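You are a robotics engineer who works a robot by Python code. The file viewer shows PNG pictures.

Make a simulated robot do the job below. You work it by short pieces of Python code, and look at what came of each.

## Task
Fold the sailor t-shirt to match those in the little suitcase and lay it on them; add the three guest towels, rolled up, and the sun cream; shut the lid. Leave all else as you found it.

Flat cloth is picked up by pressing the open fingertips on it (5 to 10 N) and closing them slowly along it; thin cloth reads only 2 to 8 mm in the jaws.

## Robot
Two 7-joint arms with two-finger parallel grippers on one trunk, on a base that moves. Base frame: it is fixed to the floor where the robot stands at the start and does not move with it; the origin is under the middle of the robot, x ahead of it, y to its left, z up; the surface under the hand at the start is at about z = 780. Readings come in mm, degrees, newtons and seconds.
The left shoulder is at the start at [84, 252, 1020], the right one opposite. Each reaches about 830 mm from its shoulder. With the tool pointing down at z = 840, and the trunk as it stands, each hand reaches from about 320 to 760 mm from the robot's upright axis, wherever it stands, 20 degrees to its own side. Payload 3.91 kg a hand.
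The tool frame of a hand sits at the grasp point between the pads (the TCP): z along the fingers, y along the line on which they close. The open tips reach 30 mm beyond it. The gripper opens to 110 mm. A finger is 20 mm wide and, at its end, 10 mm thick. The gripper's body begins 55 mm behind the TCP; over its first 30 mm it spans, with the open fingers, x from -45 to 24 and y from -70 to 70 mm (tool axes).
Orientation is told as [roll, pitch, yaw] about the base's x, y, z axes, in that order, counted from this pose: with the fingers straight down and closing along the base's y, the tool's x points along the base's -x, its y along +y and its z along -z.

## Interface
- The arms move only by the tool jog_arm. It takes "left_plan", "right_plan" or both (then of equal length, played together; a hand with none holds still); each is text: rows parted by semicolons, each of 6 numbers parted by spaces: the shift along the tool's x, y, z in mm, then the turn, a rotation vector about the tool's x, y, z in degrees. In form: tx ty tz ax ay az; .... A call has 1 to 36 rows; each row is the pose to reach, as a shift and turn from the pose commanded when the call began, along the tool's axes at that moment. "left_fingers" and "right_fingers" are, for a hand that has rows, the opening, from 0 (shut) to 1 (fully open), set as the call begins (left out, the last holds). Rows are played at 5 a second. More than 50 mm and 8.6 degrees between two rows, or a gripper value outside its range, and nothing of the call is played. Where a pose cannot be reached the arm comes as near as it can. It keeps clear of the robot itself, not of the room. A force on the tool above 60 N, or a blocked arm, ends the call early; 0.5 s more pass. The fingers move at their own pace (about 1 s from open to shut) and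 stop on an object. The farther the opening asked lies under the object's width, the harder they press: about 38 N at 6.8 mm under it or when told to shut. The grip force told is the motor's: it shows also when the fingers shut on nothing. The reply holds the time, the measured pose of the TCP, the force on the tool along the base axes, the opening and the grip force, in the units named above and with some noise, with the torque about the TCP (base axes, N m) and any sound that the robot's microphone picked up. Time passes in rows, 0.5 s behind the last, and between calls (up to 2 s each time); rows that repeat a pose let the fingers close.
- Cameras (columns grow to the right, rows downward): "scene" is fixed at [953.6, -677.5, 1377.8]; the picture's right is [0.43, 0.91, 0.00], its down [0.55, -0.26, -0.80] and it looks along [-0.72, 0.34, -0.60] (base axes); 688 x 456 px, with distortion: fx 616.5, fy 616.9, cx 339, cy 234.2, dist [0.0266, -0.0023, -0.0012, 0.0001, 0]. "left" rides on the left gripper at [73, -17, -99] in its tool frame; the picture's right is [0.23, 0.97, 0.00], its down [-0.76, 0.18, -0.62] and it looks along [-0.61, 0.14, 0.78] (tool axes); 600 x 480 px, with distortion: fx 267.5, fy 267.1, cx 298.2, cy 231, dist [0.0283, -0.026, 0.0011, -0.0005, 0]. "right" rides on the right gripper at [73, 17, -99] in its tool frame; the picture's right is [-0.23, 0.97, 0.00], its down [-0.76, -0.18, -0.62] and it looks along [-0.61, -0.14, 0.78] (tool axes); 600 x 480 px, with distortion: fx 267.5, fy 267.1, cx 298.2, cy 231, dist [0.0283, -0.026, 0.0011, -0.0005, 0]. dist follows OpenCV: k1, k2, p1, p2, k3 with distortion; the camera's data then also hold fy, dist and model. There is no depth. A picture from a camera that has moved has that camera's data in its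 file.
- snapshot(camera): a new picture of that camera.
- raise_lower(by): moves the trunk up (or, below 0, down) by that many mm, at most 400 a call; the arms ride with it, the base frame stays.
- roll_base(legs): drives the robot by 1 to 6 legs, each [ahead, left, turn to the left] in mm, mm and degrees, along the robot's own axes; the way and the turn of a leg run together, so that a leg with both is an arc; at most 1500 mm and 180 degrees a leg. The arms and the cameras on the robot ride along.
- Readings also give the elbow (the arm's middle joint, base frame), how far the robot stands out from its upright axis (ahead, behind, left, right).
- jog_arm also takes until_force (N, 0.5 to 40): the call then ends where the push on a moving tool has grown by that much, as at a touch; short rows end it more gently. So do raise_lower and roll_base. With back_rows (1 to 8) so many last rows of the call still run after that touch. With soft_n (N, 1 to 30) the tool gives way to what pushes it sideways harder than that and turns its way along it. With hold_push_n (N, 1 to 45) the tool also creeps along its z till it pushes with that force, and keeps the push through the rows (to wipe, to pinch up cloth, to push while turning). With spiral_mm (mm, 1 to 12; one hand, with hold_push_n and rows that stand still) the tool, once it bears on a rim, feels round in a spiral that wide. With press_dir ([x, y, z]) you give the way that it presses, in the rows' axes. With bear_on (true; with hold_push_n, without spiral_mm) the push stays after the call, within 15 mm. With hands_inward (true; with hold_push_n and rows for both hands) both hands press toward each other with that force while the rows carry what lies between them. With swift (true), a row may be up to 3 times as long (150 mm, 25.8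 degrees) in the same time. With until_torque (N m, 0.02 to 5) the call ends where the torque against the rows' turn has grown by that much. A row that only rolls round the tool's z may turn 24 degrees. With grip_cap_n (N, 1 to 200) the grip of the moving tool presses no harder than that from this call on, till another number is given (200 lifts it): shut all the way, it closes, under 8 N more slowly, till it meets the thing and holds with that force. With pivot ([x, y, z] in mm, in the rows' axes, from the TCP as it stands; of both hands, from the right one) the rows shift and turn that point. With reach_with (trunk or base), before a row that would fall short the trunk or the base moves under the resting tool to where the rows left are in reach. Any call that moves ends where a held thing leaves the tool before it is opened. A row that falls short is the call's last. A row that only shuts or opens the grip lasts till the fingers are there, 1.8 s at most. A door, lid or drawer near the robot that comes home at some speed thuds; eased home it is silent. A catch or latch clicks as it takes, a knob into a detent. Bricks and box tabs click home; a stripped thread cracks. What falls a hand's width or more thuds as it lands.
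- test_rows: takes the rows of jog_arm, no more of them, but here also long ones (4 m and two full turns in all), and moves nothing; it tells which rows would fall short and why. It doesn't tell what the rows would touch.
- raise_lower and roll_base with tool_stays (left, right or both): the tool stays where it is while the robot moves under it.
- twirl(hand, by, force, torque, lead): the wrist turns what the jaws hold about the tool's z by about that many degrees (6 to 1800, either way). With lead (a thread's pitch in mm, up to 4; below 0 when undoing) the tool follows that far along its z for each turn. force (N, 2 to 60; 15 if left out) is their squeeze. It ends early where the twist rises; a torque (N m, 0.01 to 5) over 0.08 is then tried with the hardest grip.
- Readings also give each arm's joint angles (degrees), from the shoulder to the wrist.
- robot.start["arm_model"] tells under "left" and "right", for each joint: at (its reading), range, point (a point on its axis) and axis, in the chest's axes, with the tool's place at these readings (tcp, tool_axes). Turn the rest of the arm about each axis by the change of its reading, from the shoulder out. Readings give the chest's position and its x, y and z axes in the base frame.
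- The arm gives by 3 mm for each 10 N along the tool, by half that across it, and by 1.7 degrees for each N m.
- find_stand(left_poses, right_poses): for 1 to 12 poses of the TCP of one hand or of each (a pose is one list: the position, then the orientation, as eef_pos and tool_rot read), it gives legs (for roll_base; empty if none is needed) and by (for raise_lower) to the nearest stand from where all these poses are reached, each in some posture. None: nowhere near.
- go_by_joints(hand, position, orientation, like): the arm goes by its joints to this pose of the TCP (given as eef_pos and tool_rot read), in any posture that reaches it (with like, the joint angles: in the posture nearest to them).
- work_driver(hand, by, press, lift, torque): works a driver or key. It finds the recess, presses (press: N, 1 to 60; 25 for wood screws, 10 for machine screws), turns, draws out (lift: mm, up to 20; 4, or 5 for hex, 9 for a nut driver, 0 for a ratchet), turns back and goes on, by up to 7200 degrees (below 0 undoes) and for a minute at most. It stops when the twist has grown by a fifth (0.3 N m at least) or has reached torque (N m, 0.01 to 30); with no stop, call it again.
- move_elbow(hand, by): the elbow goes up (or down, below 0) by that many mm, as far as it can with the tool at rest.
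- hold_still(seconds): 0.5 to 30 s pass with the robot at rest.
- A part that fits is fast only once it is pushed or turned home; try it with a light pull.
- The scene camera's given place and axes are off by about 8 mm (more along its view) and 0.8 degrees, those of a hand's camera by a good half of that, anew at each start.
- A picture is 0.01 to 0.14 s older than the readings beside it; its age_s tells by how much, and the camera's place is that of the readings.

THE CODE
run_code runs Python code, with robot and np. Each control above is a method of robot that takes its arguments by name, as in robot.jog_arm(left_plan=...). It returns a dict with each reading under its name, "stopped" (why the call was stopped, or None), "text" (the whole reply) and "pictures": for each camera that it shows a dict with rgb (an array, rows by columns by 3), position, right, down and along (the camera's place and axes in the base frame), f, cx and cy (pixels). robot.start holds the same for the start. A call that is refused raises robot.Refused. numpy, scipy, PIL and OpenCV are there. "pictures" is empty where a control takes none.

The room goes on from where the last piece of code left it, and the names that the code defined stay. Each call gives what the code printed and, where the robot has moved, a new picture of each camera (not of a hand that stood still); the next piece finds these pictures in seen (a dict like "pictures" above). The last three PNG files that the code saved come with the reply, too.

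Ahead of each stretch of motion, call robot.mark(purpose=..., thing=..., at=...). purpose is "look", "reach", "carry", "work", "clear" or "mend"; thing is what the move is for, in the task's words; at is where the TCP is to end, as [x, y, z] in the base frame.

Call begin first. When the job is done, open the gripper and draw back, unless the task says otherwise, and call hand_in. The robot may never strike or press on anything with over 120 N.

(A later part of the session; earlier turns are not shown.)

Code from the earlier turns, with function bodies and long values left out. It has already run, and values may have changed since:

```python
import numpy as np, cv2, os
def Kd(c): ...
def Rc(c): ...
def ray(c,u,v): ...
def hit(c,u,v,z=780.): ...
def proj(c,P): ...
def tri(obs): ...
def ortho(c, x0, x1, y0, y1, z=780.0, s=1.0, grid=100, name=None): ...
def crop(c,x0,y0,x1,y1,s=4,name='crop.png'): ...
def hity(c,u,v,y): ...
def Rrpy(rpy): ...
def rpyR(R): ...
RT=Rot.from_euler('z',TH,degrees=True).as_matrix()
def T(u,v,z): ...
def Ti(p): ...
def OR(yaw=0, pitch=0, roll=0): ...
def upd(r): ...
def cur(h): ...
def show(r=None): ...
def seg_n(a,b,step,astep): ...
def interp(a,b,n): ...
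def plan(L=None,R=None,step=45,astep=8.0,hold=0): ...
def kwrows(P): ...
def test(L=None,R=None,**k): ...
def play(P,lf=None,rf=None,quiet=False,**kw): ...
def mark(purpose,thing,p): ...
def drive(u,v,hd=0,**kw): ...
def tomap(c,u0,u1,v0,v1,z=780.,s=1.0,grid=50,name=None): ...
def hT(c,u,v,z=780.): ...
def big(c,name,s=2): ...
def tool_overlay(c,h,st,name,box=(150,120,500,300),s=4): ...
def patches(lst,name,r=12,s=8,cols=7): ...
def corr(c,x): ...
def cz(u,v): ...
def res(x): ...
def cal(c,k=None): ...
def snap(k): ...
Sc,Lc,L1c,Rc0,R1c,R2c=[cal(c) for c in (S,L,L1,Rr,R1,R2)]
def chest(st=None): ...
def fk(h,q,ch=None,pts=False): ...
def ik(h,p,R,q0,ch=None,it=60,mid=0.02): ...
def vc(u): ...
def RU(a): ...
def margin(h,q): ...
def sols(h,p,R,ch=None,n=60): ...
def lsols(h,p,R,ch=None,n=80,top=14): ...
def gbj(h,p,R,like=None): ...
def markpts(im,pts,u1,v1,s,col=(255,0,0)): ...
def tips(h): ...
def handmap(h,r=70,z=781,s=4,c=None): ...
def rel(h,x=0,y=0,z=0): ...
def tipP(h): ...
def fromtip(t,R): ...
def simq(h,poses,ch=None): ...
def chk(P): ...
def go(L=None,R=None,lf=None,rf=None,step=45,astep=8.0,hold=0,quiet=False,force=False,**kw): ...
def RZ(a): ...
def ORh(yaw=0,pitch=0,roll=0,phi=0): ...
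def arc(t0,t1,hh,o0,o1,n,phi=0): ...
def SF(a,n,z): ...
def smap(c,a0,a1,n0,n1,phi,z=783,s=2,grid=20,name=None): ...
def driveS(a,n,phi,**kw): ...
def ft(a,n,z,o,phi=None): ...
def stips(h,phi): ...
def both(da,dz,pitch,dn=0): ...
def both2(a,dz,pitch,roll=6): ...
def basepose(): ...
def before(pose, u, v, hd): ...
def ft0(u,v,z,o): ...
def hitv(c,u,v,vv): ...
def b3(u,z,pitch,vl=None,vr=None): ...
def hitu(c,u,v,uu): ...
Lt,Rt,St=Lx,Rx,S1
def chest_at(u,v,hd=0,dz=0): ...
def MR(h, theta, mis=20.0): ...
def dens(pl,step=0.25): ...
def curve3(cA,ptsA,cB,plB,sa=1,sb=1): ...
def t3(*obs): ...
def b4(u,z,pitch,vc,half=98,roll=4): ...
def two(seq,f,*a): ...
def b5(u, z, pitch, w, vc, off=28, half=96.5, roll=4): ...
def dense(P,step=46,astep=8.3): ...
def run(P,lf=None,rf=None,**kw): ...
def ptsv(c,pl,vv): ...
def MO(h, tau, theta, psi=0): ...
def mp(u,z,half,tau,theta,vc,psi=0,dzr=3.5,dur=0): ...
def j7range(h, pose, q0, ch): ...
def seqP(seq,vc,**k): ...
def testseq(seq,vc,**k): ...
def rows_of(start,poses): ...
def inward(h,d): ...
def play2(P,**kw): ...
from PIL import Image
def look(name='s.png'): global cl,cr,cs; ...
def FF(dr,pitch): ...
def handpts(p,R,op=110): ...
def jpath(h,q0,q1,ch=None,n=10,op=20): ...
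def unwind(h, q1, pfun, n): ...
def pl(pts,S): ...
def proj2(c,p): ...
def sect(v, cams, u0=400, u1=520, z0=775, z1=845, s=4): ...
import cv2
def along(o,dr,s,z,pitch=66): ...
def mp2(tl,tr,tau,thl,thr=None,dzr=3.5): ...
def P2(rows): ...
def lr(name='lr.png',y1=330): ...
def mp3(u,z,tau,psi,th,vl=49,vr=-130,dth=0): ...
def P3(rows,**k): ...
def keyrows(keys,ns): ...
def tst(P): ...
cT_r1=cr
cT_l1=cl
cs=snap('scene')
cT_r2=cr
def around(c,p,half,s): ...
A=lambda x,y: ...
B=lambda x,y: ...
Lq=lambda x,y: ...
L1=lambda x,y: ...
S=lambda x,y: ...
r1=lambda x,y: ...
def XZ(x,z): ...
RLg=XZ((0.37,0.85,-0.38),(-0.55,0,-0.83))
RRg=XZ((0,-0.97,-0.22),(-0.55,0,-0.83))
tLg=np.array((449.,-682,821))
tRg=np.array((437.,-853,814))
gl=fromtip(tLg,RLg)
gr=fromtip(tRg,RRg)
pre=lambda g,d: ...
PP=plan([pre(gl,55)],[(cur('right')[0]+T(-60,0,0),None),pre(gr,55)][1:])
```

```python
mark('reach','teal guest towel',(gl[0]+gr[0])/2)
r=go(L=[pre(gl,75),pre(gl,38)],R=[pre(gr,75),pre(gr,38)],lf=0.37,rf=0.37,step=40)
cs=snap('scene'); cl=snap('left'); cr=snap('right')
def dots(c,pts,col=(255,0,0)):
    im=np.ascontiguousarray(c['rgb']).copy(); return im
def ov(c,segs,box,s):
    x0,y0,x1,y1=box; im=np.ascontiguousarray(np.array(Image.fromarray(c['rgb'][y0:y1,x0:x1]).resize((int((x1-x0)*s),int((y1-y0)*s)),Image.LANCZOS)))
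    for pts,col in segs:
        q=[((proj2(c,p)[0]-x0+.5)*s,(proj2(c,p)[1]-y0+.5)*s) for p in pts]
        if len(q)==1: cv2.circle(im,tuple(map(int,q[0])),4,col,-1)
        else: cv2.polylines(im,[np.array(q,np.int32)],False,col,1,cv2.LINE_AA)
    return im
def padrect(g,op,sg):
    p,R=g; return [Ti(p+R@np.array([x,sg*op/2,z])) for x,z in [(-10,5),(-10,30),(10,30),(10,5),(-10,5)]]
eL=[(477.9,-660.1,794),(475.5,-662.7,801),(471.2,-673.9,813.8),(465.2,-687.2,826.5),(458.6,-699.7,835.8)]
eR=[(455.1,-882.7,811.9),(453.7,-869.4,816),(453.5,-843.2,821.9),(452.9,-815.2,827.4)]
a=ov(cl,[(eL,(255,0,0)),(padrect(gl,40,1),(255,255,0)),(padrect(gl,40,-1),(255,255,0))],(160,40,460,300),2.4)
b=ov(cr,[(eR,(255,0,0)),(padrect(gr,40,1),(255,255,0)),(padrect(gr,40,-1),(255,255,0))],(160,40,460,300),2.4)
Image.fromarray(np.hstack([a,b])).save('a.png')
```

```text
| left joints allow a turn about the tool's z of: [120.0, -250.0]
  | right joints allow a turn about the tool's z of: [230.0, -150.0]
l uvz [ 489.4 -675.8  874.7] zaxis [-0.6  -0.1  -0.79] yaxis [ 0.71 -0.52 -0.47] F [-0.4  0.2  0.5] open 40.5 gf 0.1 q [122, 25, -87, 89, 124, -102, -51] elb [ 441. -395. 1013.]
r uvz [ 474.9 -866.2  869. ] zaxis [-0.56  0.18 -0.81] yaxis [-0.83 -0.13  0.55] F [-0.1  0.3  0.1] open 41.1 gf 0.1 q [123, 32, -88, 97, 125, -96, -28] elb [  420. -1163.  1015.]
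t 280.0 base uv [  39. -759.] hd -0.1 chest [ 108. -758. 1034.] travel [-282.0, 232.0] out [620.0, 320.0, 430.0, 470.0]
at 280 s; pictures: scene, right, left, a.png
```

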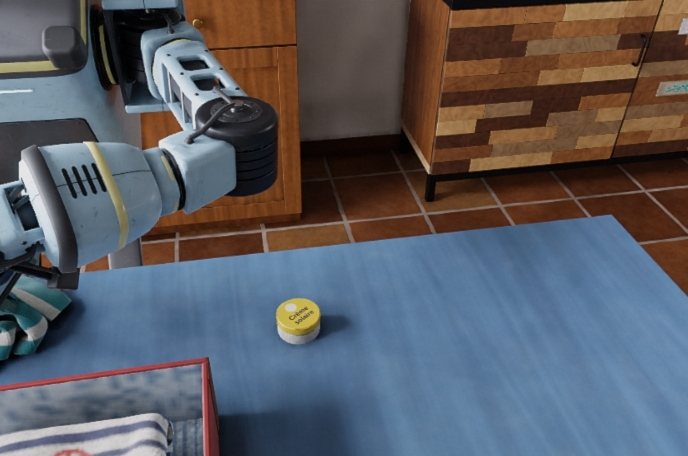

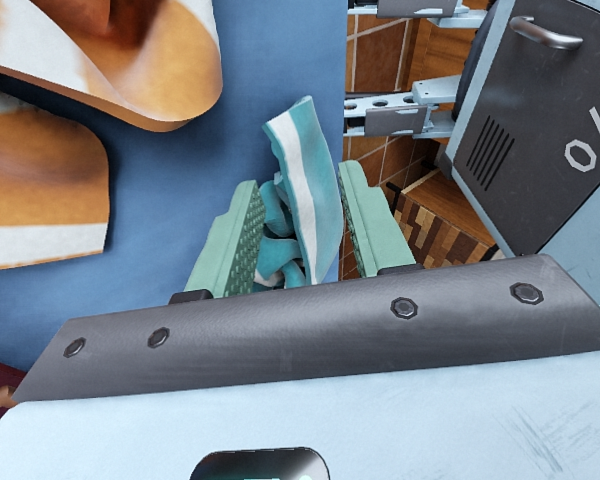

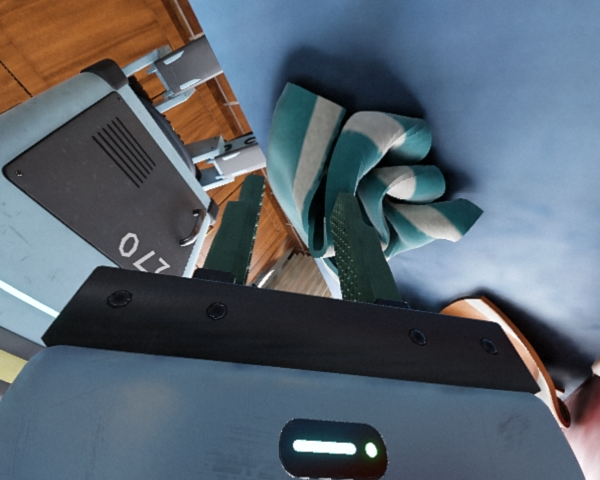

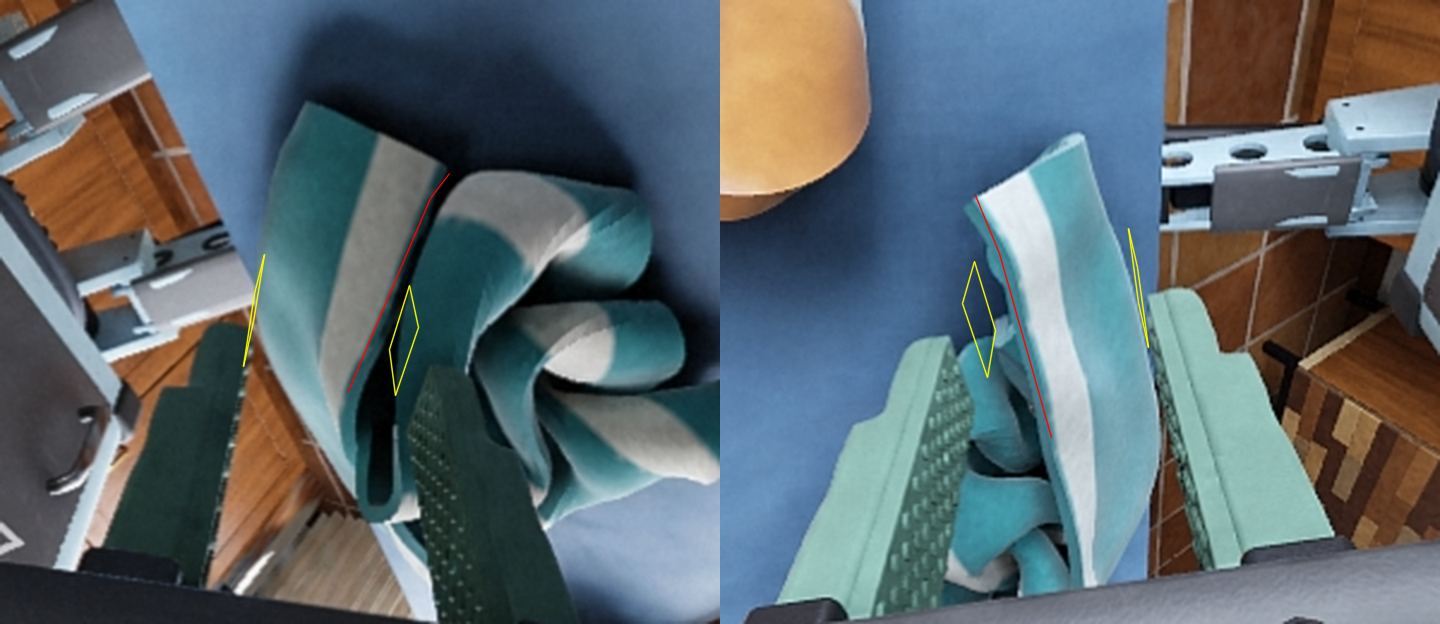

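```python
cv=lambda p:np.array(p)/2.4+(160,40)-0.3
rim=curve3(cl,[cv(p) for p in [(437,210),(420,255),(405,310),(397,370),(397,430),(397,480)]],Rc0,[np.array(p)/7+(170,110) for p in [(590,575),(600,600),(560,640),(480,680),(380,705),(250,730)]])
ed=curve3(cl,[cv(p) for p in [(430,198),(410,245),(385,305),(362,360),(352,420),(355,470)]],Rc0,[np.array(p)/7+(170,110) for p in [(625,543),(520,555),(420,570),(330,570),(200,555),(0,528),(-200,500)]])
inG=lambda g,P_:np.array([g[1].T@(T(*p[:3])-g[0]) for p in P_]).round(1)
print(rim,inG(gl,rim),ed,inG(gl,ed),sep='\n')
print('right edge',inG(gr,eR))
crop(cl,250,70,420,290,5,'a.png'); crop(cr,220,80,380,300,5,'b.png')
```

```text
[[ 4.805e+02 -6.630e+02  8.069e+02  2.000e-01]
 [ 4.808e+02 -6.679e+02  8.181e+02  0.000e+00]
 [ 4.802e+02 -6.761e+02  8.285e+02  1.000e-01]
 [ 4.793e+02 -6.879e+02  8.368e+02  0.000e+00]
 [ 4.792e+02 -7.002e+02  8.437e+02  2.800e+00]
 [ 4.801e+02 -7.034e+02  8.497e+02  1.510e+01]]
[[ 33.1  19.2  20.6]
 [ 24.8  16.7  12. ]
 [ 13.7  15.6   4.8]
 [  0.2  17.2  -0.1]
 [-12.9  20.3  -4.4]
 [-17.6  19.7  -9.4]]
[[ 4.755e+02 -6.628e+02  8.011e+02  0.000e+00]
 [ 4.723e+02 -6.706e+02  8.096e+02  0.000e+00]
 [ 4.683e+02 -6.808e+02  8.211e+02  1.000e-01]
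 [ 4.633e+02 -6.918e+02  8.310e+02  0.000e+00]
 [ 4.576e+02 -7.093e+02  8.377e+02  1.000e-01]
 [ 4.535e+02 -7.288e+02  8.409e+02  1.000e-01]]
[[ 33.6  18.2  28.2]
 [ 22.6  16.   24.1]
 [  8.1  13.1  18.3]
 [ -6.8  10.6  14.4]
 [-26.3  12.5  14.2]
 [-45.6  18.2  16. ]]
right edge [[ 29.4 -12.4  16.1]
 [ 15.6 -10.7  16. ]
 [-11.3 -10.5  16.1]
 [-39.8 -10.5  17.2]]
at 280 s; pictures: a.png, b.png
```

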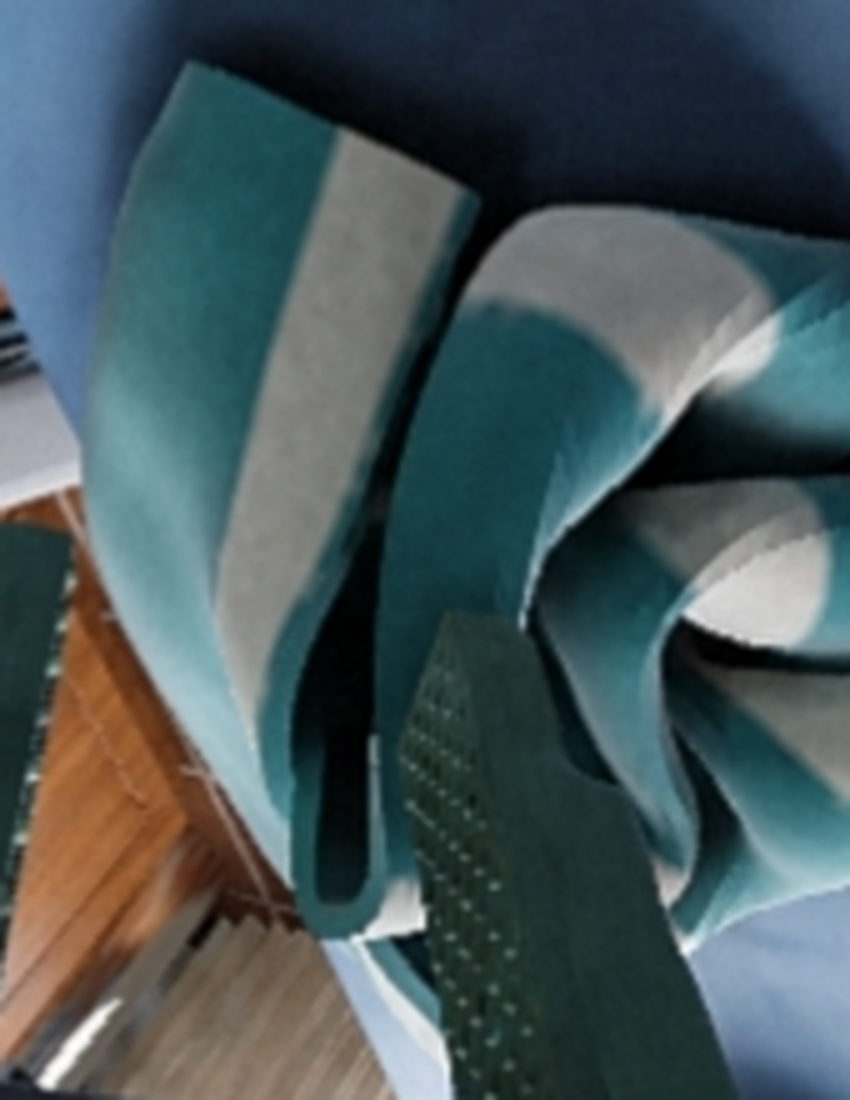

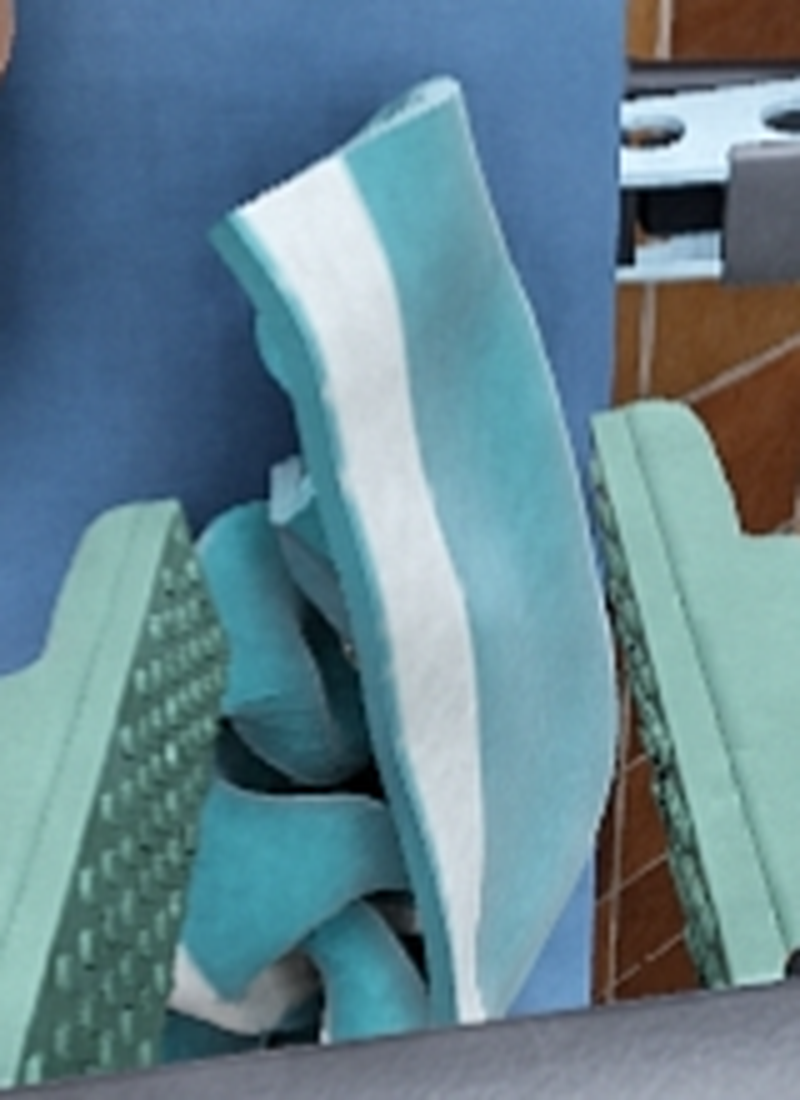

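```python
off=lambda g,x,y,z:(g[0]+g[1]@np.array([x,y,z],float),g[1])
WL=[off(gl,-4,-12,-39),off(gl,-7,-17,-32),off(gl,-7,-17,-22),off(gl,-7,-8,-21),off(gl,-7,2,-20),off(gl,-7,2,-9),off(gl,-7,1,3)]
WR=[off(gr,0,-1,z) for z in (-33,-27,-21,-15,-9,-3,3)]
r=play2({'left':WL,'right':WR})
cs=snap('scene'); cl=snap('left'); cr=snap('right'); lr()
```

```text
| left joints allow a turn about the tool's z of: [130.0, -250.0]
  | right joints allow a turn about the tool's z of: [230.0, -150.0]
l uvz [ 463.  -685.   845.1] zaxis [-0.6  -0.09 -0.8 ] yaxis [ 0.71 -0.52 -0.48] F [-0.3 -0.1  0.3] open 40.5 gf 0.0 q [120, 25, -88, 94, 122, -98, -48] elb [ 439. -391.  998.]
r uvz [ 454.1 -858.1  835.1] zaxis [-0.56  0.18 -0.81] yaxis [-0.83 -0.13  0.55] F [-0.2 -0.1 -0.1] open 41.1 gf 0.1 q [120, 33, -90, 101, 122, -91, -26] elb [  419. -1166.  1000.]
t 281.8 base uv [  39. -759.] hd -0.1 chest [ 108. -758. 1034.] travel [-282.0, 232.0] out [590.0, 320.0, 430.0, 470.0]
at 282 s; pictures: scene, right, left, lr.png
```

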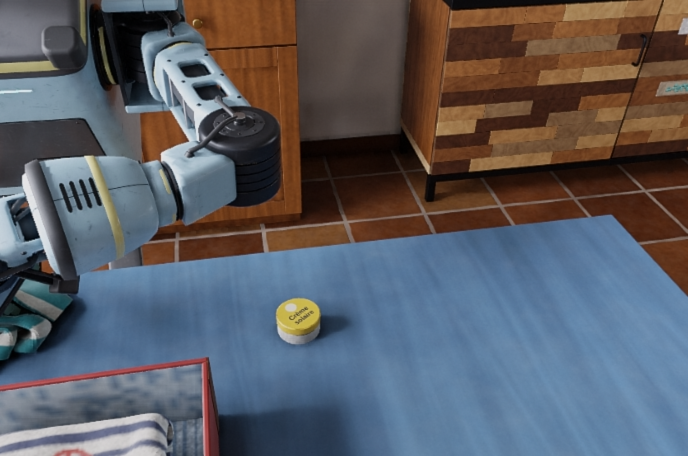

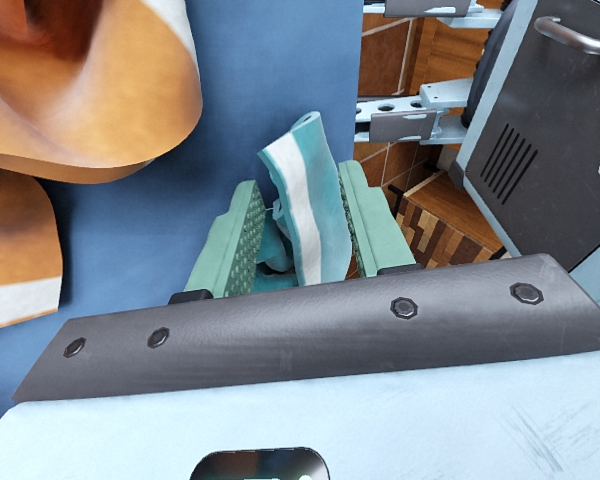

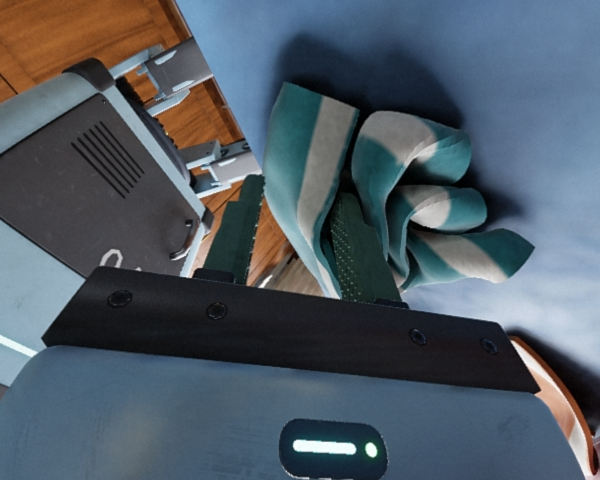

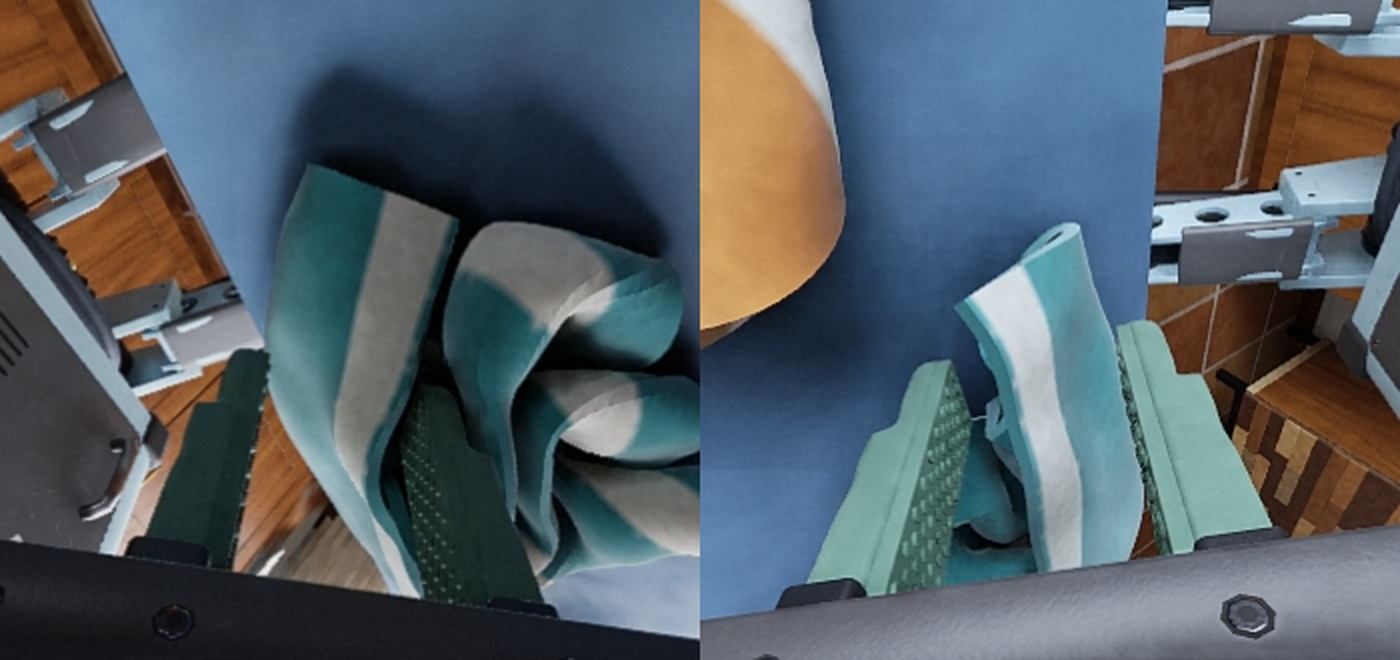

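```python
r=play2({'left':[off(gl,-7,2,5)],'right':[off(gr,0,-2,6)]},lf=0,rf=0,grip_cap_n=200)
cs=snap('scene'); cl=snap('left'); cr=snap('right'); lr(); print(tipP('left'),tipP('right'))
```

```text
| left joints allow a turn about the tool's z of: [130.0, -250.0]
  | right joints allow a turn about the tool's z of: [230.0, -150.0]
l uvz [ 462.5 -685.9  842.8] zaxis [-0.6 -0.1 -0.8] yaxis [ 0.71 -0.52 -0.47] F [-0.5 -0.5  0.4] open 3.1 gf 37.6 q [119, 26, -88, 94, 122, -97, -48] elb [ 439. -392.  996.]
r uvz [ 451.6 -856.9  832.1] zaxis [-0.56  0.19 -0.81] yaxis [-0.83 -0.12  0.55] F [-0.2  0.7  0. ] open 4.1 gf 38.4 q [120, 33, -90, 102, 122, -90, -26] elb [  418. -1167.   998.]
t 283.0 base uv [  39. -759.] hd -0.1 chest [ 108. -758. 1034.] travel [-282.0, 232.0] out [590.0, 320.0, 430.0, 470.0]
[ 444.52103841 -688.82333078  818.92613119] [ 434.77447948 -851.27302763  807.86595617]
at 283 s; pictures: scene, right, left, lr.png
```

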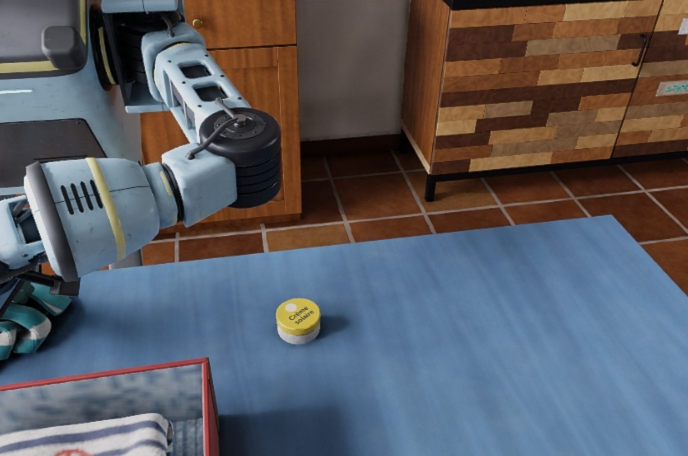

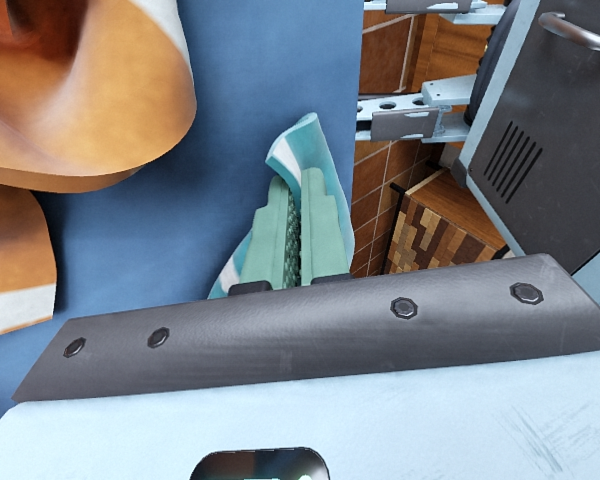

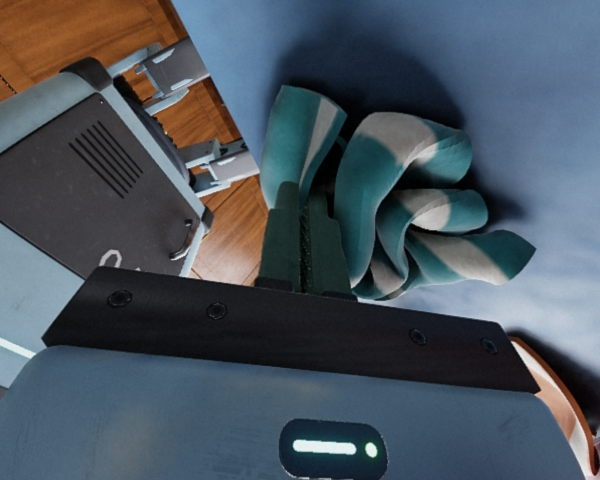

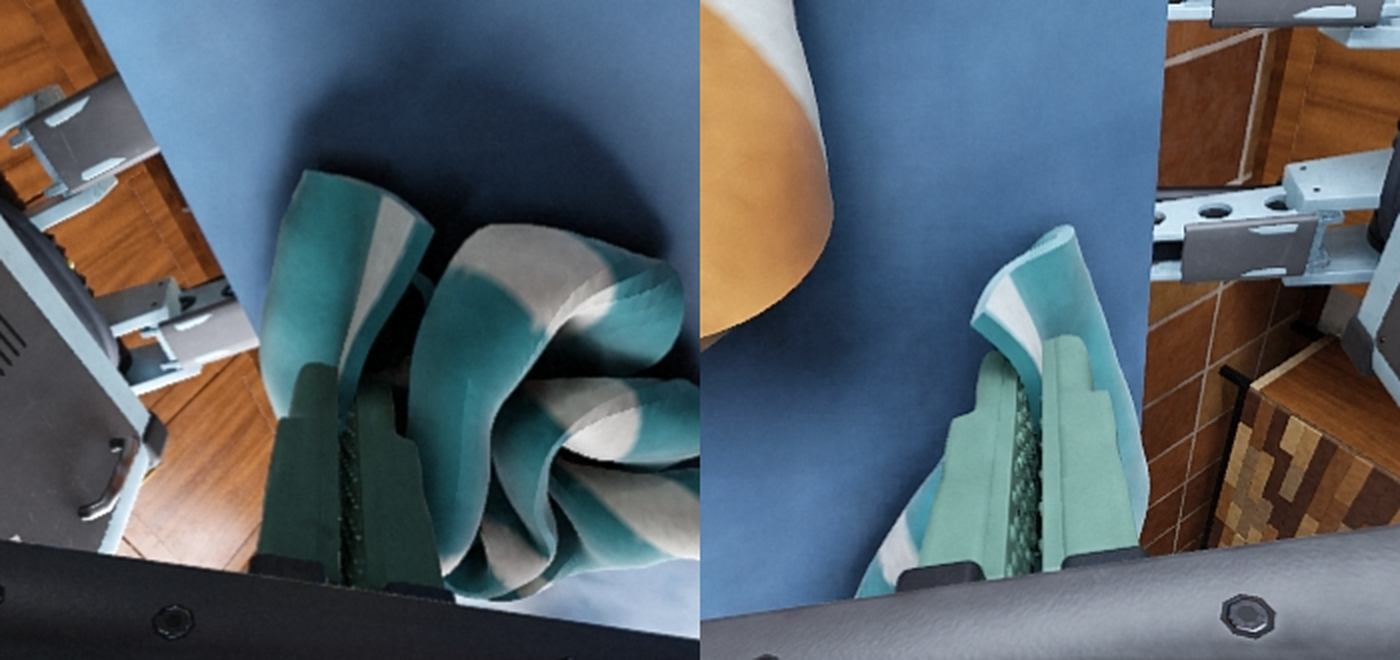

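```python
def e2(u,vc,z,pitch,half=83): return ft0(u,vc+half,z,(-90,pitch,0)),ft0(u,vc-half,z+3.5,(90,pitch,0))
def goE(seq,**kw):
    L_,R_=zip(*[e2(*s) for s in seq]); return go(L=list(L_),R=list(R_),**kw)
mark('carry','teal guest towel',T(590,-625,820))
r=goE([(462,-770,890,-15,82),(500,-768,1010,12,83),(545,-764,1185,45,84)],step=42)
cs=snap('scene'); cl=snap('left'); cr=snap('right')
```

```text
NOT OK: right hand would fall short: row 11, 12, 13, 14 (row 11: the arm would meet the robot's body; short by 20.0 mm and 4.0 degrees; the last pose is in reach with the trunk moved by 100.0 mm; with reach_with the robot looks for a place from which the rows are in reach)
Traceback (most recent call last):
  File "code132", line 5, in <module>
    r=goE([(462,-770,890,-15,82),(500,-768,1010,12,83),(545,-764,1185,45,84)],step=42)
  File "code132", line 3, in goE
    L_,R_=zip(*[e2(*s) for s in seq]); return go(L=list(L_),R=list(R_),**kw)
                                              ~~^^^^^^^^^^^^^^^^^^^^^^^^^^^^
  File "code25", line 8, in go
    if not chk(P) and not force: raise RuntimeError('rows fall short')
                                 ^^^^^^^^^^^^^^^^^^^^^^^^^^^^^^^^^^^^^
RuntimeError: rows fall short
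at 283 s; pictures: scene
```

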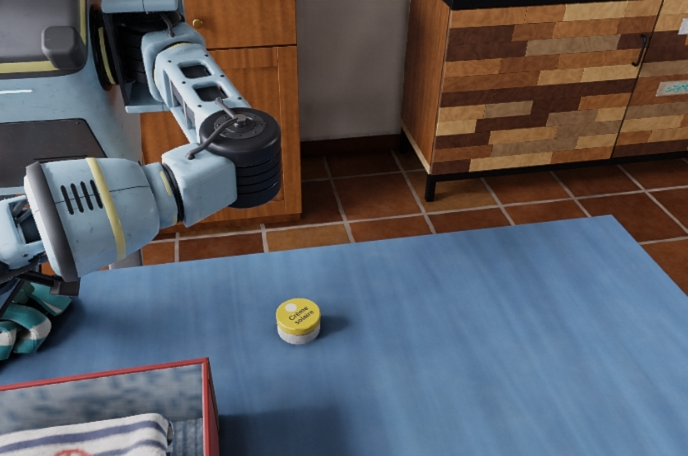

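```python
def e2(u,vc,z,pitch,half=83,ro=0): return ft0(u,vc+half,z,(-90,pitch,-ro)),ft0(u,vc-half,z+3.5,(90,pitch,ro))
def planE(seq,step=42):
    L_,R_=zip(*[e2(*s) for s in seq]); return plan(list(L_),list(R_),step)
for seq in ([(462,-770,890,-15,82,4),(510,-768,1010,10,83,8),(570,-764,1185,40,84,10)],
            [(462,-770,890,-15,82,4),(520,-768,1010,10,83,6),(600,-764,1185,40,84,6)],
            [(462,-770,890,-15,82,4),(510,-768,1010,10,83,10),(560,-764,1185,35,84,16)]):
    print(tst(planE(seq)))
```

```text
every row is in reach
every row is in reach
every row is in reach
at 283 s; pictures: scene
```

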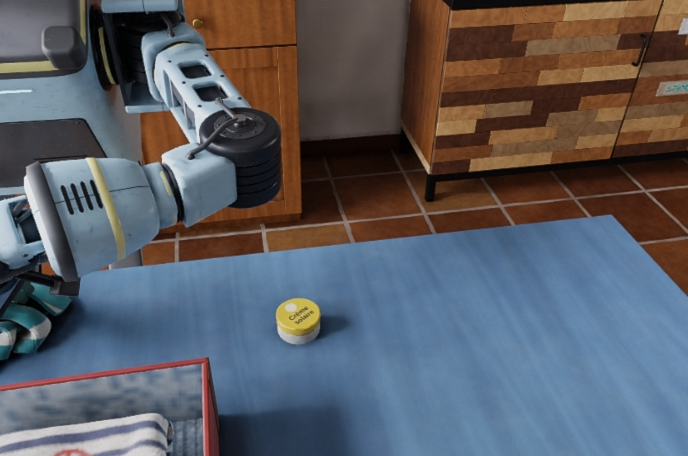

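```python
r=play2(planE([(462,-770,890,-15,82,4),(510,-768,1010,10,83,8),(570,-764,1185,40,84,10)]))
cs=snap('scene'); cl=snap('left'); cr=snap('right')
```

```text
| left joints allow a turn about the tool's z of: [150.0, -130.0]
  | right joints allow a turn about the tool's z of: [120.0, -150.0]
l uvz [ 549.7 -674.8 1207.4] zaxis [ 0.64 -0.16 -0.75] yaxis [0.76 0.06 0.64] F [ 1.2 -0.3  0.4] open 2.7 gf 38.2 q [160, 28, -74, 98, 90, -96, -17] elb [ 375. -377. 1205.]
r uvz [ 552.4 -853.1 1210.9] zaxis [ 0.63  0.16 -0.76] yaxis [-0.77  0.05 -0.63] F [-0.1  0.7 -0.8] open 4.1 gf 37.9 q [160, 29, -74, 97, 91, -96, -19] elb [  369. -1146.  1204.]
t 286.3 base uv [  39. -759.] hd -0.1 chest [ 109. -758. 1034.] travel [-282.0, 232.0] out [540.0, 320.0, 450.0, 460.0]
at 287 s; pictures: scene, right, left
```

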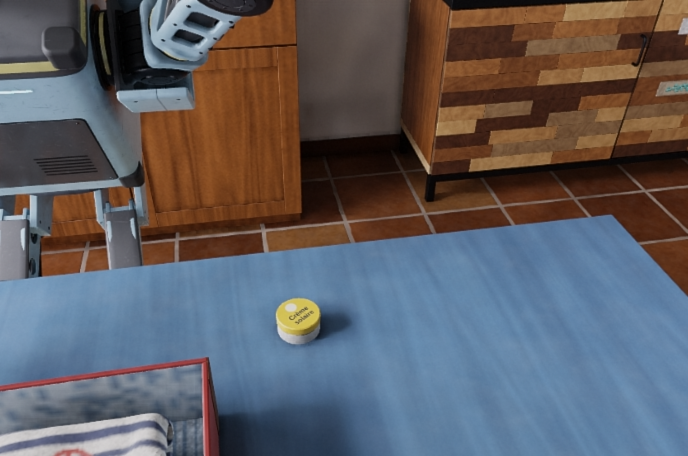

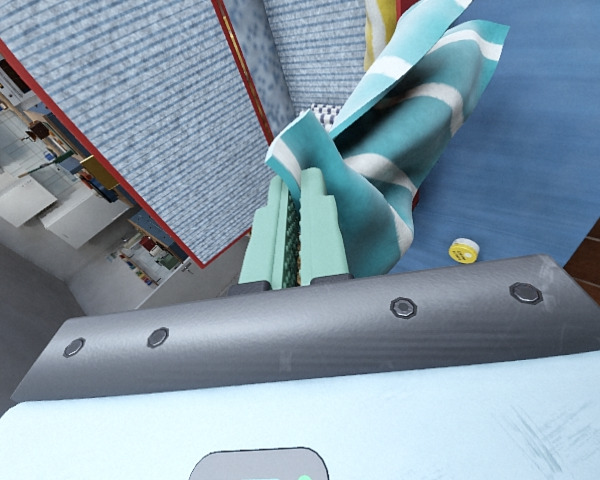

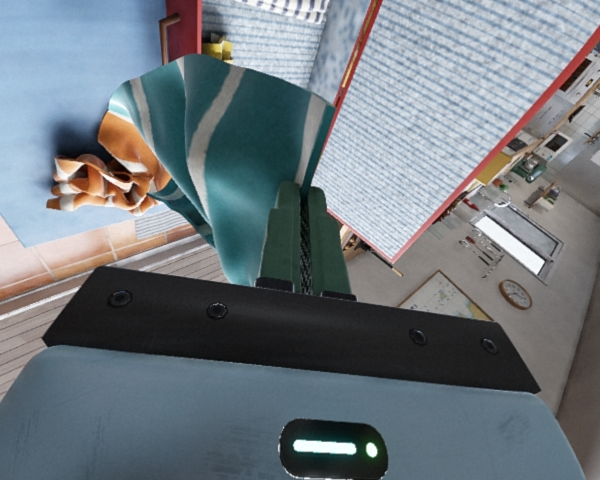

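```python
cO_l1=cl
drive(-30,-620,0)
cs=snap('scene'); cl=snap('left'); cr=snap('right')
crop(cr,230,0,540,290,3.3,'a.png'); crop(cl,60,20,370,300,3.3,'b.png')
```

```text
l uvz [ 481.4 -533.5 1207.4] zaxis [ 0.64 -0.16 -0.75] yaxis [0.76 0.07 0.64] F [ 1.  -0.1  0.5] open 2.7 gf 37.9 q [160, 28, -74, 98, 90, -96, -17] elb [ 305. -238. 1205.]
r uvz [ 483.6 -711.6 1210.3] zaxis [ 0.64  0.16 -0.75] yaxis [-0.77  0.05 -0.64] F [ 0.1  0.  -0.5] open 4.1 gf 37.9 q [160, 29, -74, 97, 91, -96, -19] elb [  301. -1006.  1204.]
t 290.9 base uv [ -23. -617.] hd -0.2 chest [  40. -618. 1033.] travel [-282.0, 232.0] out [540.0, 320.0, 450.0, 460.0]
at 291 s; pictures: scene, right, left, a.png, b.png
```

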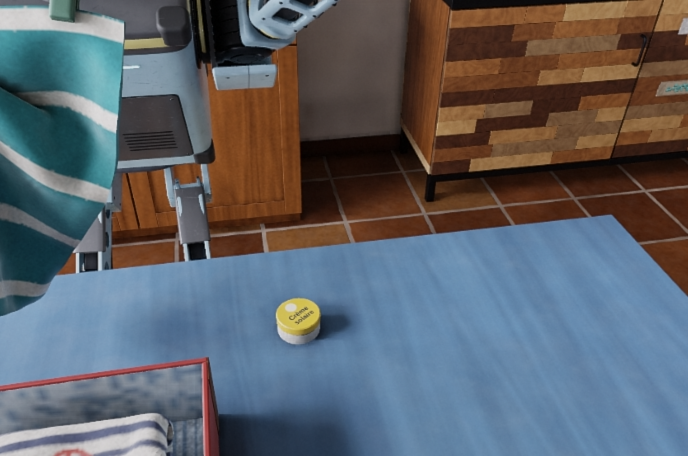

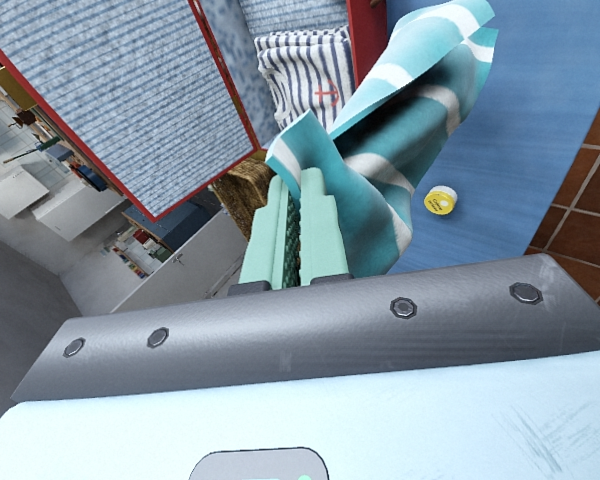

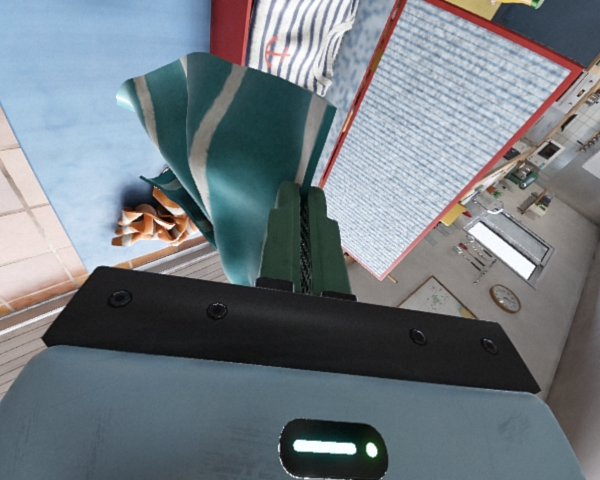

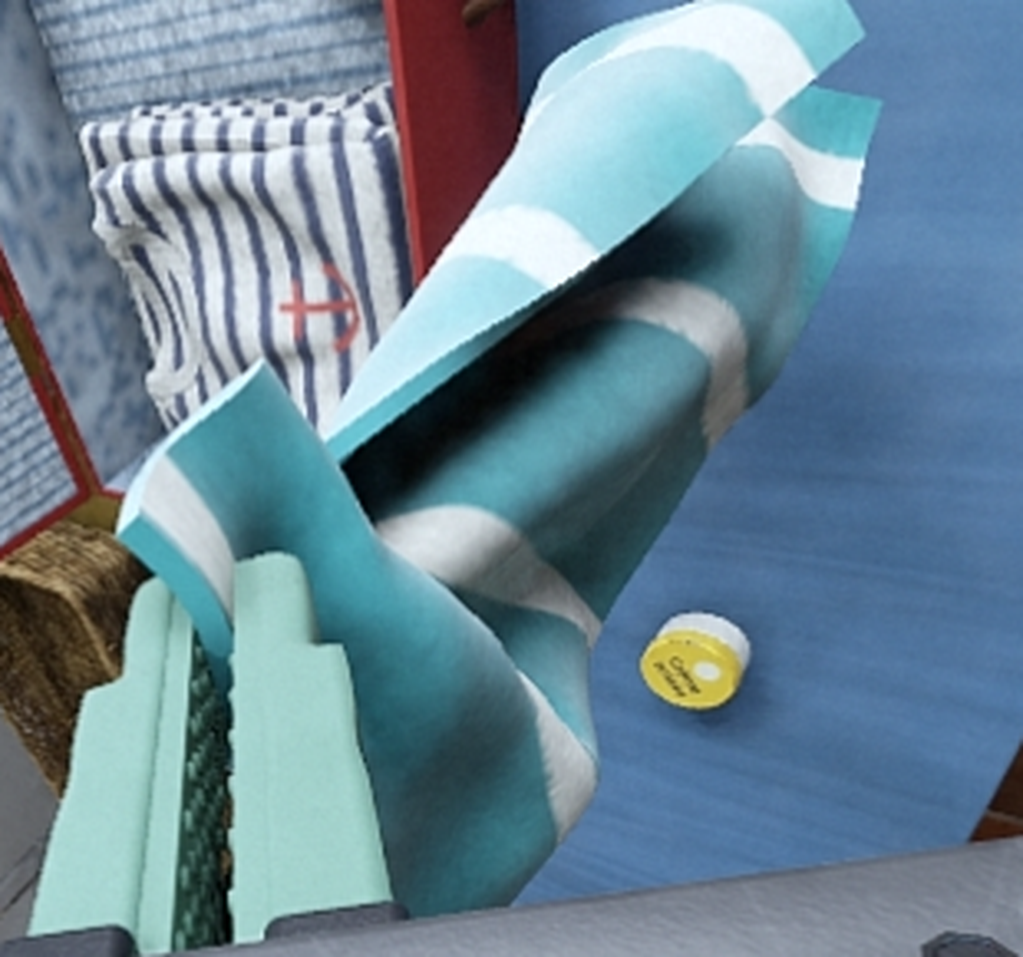

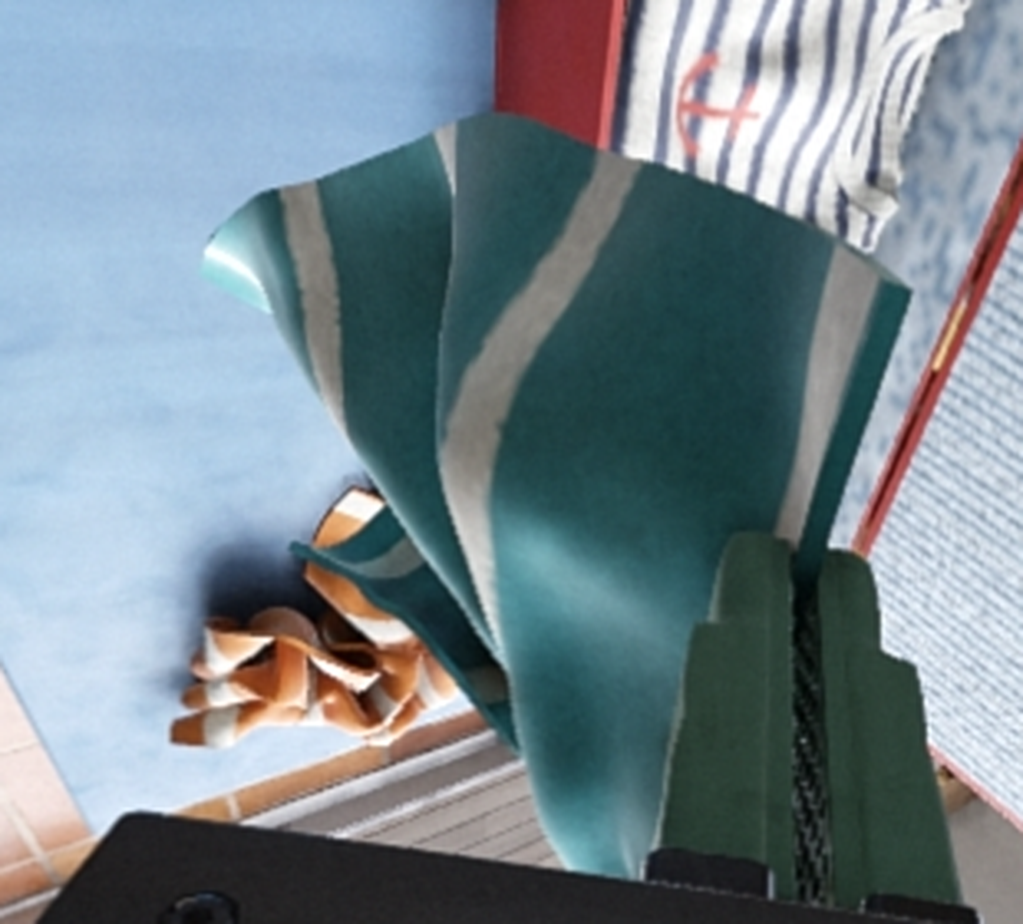

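```python
print('R bottom',t3((cl,148.5,186),(cr,491,11.5)))
print('L bottom',t3((cl,142,114),(cr,497,30)))
Lc=lambda x,y:(cl,60+x/3.3,20+y/3.3)
print('L top',t3(Lc(882,280),(cs,124,22)),'s1',t3(Lc(620,158),(cs,119,120)),'s2',t3(Lc(445,128),(cs,110,195)),'s3',t3(Lc(297,185),(cs,78,243)))
crop(cs,0,0,230,340,3,'s.png')
```

```text
R bottom (array([ 479. , -711.6,  961. ]), 3.7)
L bottom (array([ 498.5, -666.9,  865.8]), 12.4)
L top (array([ 499.2, -488.5, 1183.4]), 1.1) s1 (array([ 517.5, -510.4, 1093.7]), 0.5) s2 (array([ 520.1, -537.8, 1008.5]), 1.9) s3 (array([ 504.7, -587.3,  936.2]), 1.3)
at 291 s; pictures: s.png
```

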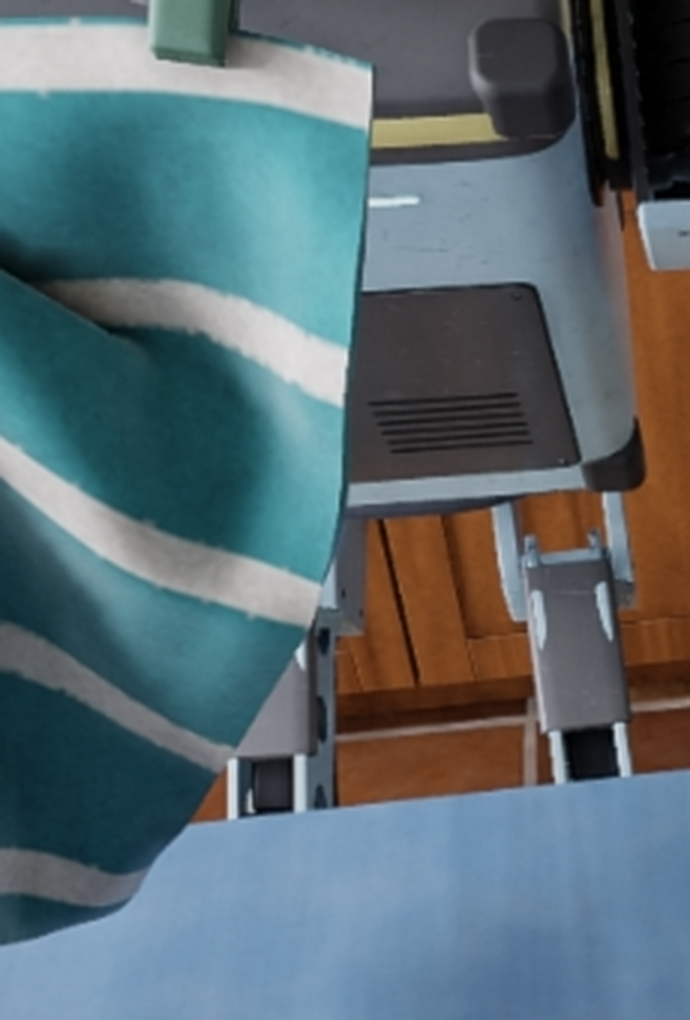

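```python
P=planE([(470,-612,1100,25,84,9),(440,-606,1010,12,84,6),(455,-610,915,0,84,3),(505,-618,835,-8,84,0),(548,-622,797,-10,84,0)],40)
print(tst(P))
r=play2(P)
cs=snap('scene'); cl=snap('left'); cr=snap('right')
crop(cs,0,200,260,420,4,'s.png')
```

```text
every row is in reach
  | left joints allow a turn about the tool's z of: [130.0, -210.0]
  | right joints allow a turn about the tool's z of: [210.0, -130.0]
l uvz [ 553.2 -538.4  826.7] zaxis [-0.17  0.   -0.99] yaxis [ 0.99  0.   -0.17] F [-0.6 -0.2  0.2] open 2.7 gf 38.2 q [125, 16, -92, 71, 99, -94, -34] elb [ 386. -305. 1021.]
r uvz [ 553.2 -705.6  830.7] zaxis [-0.17  0.   -0.99] yaxis [-0.99 -0.    0.17] F [-0.4 -0.   1.6] open 4.1 gf 37.3 q [125, 17, -91, 72, 99, -95, -35] elb [ 383. -939. 1022.]
t 296.7 base uv [ -23. -617.] hd -0.2 chest [  40. -618. 1032.] travel [-282.0, 232.0] out [670.0, 320.0, 380.0, 380.0]
at 297 s; pictures: scene, right, left, s.png
```

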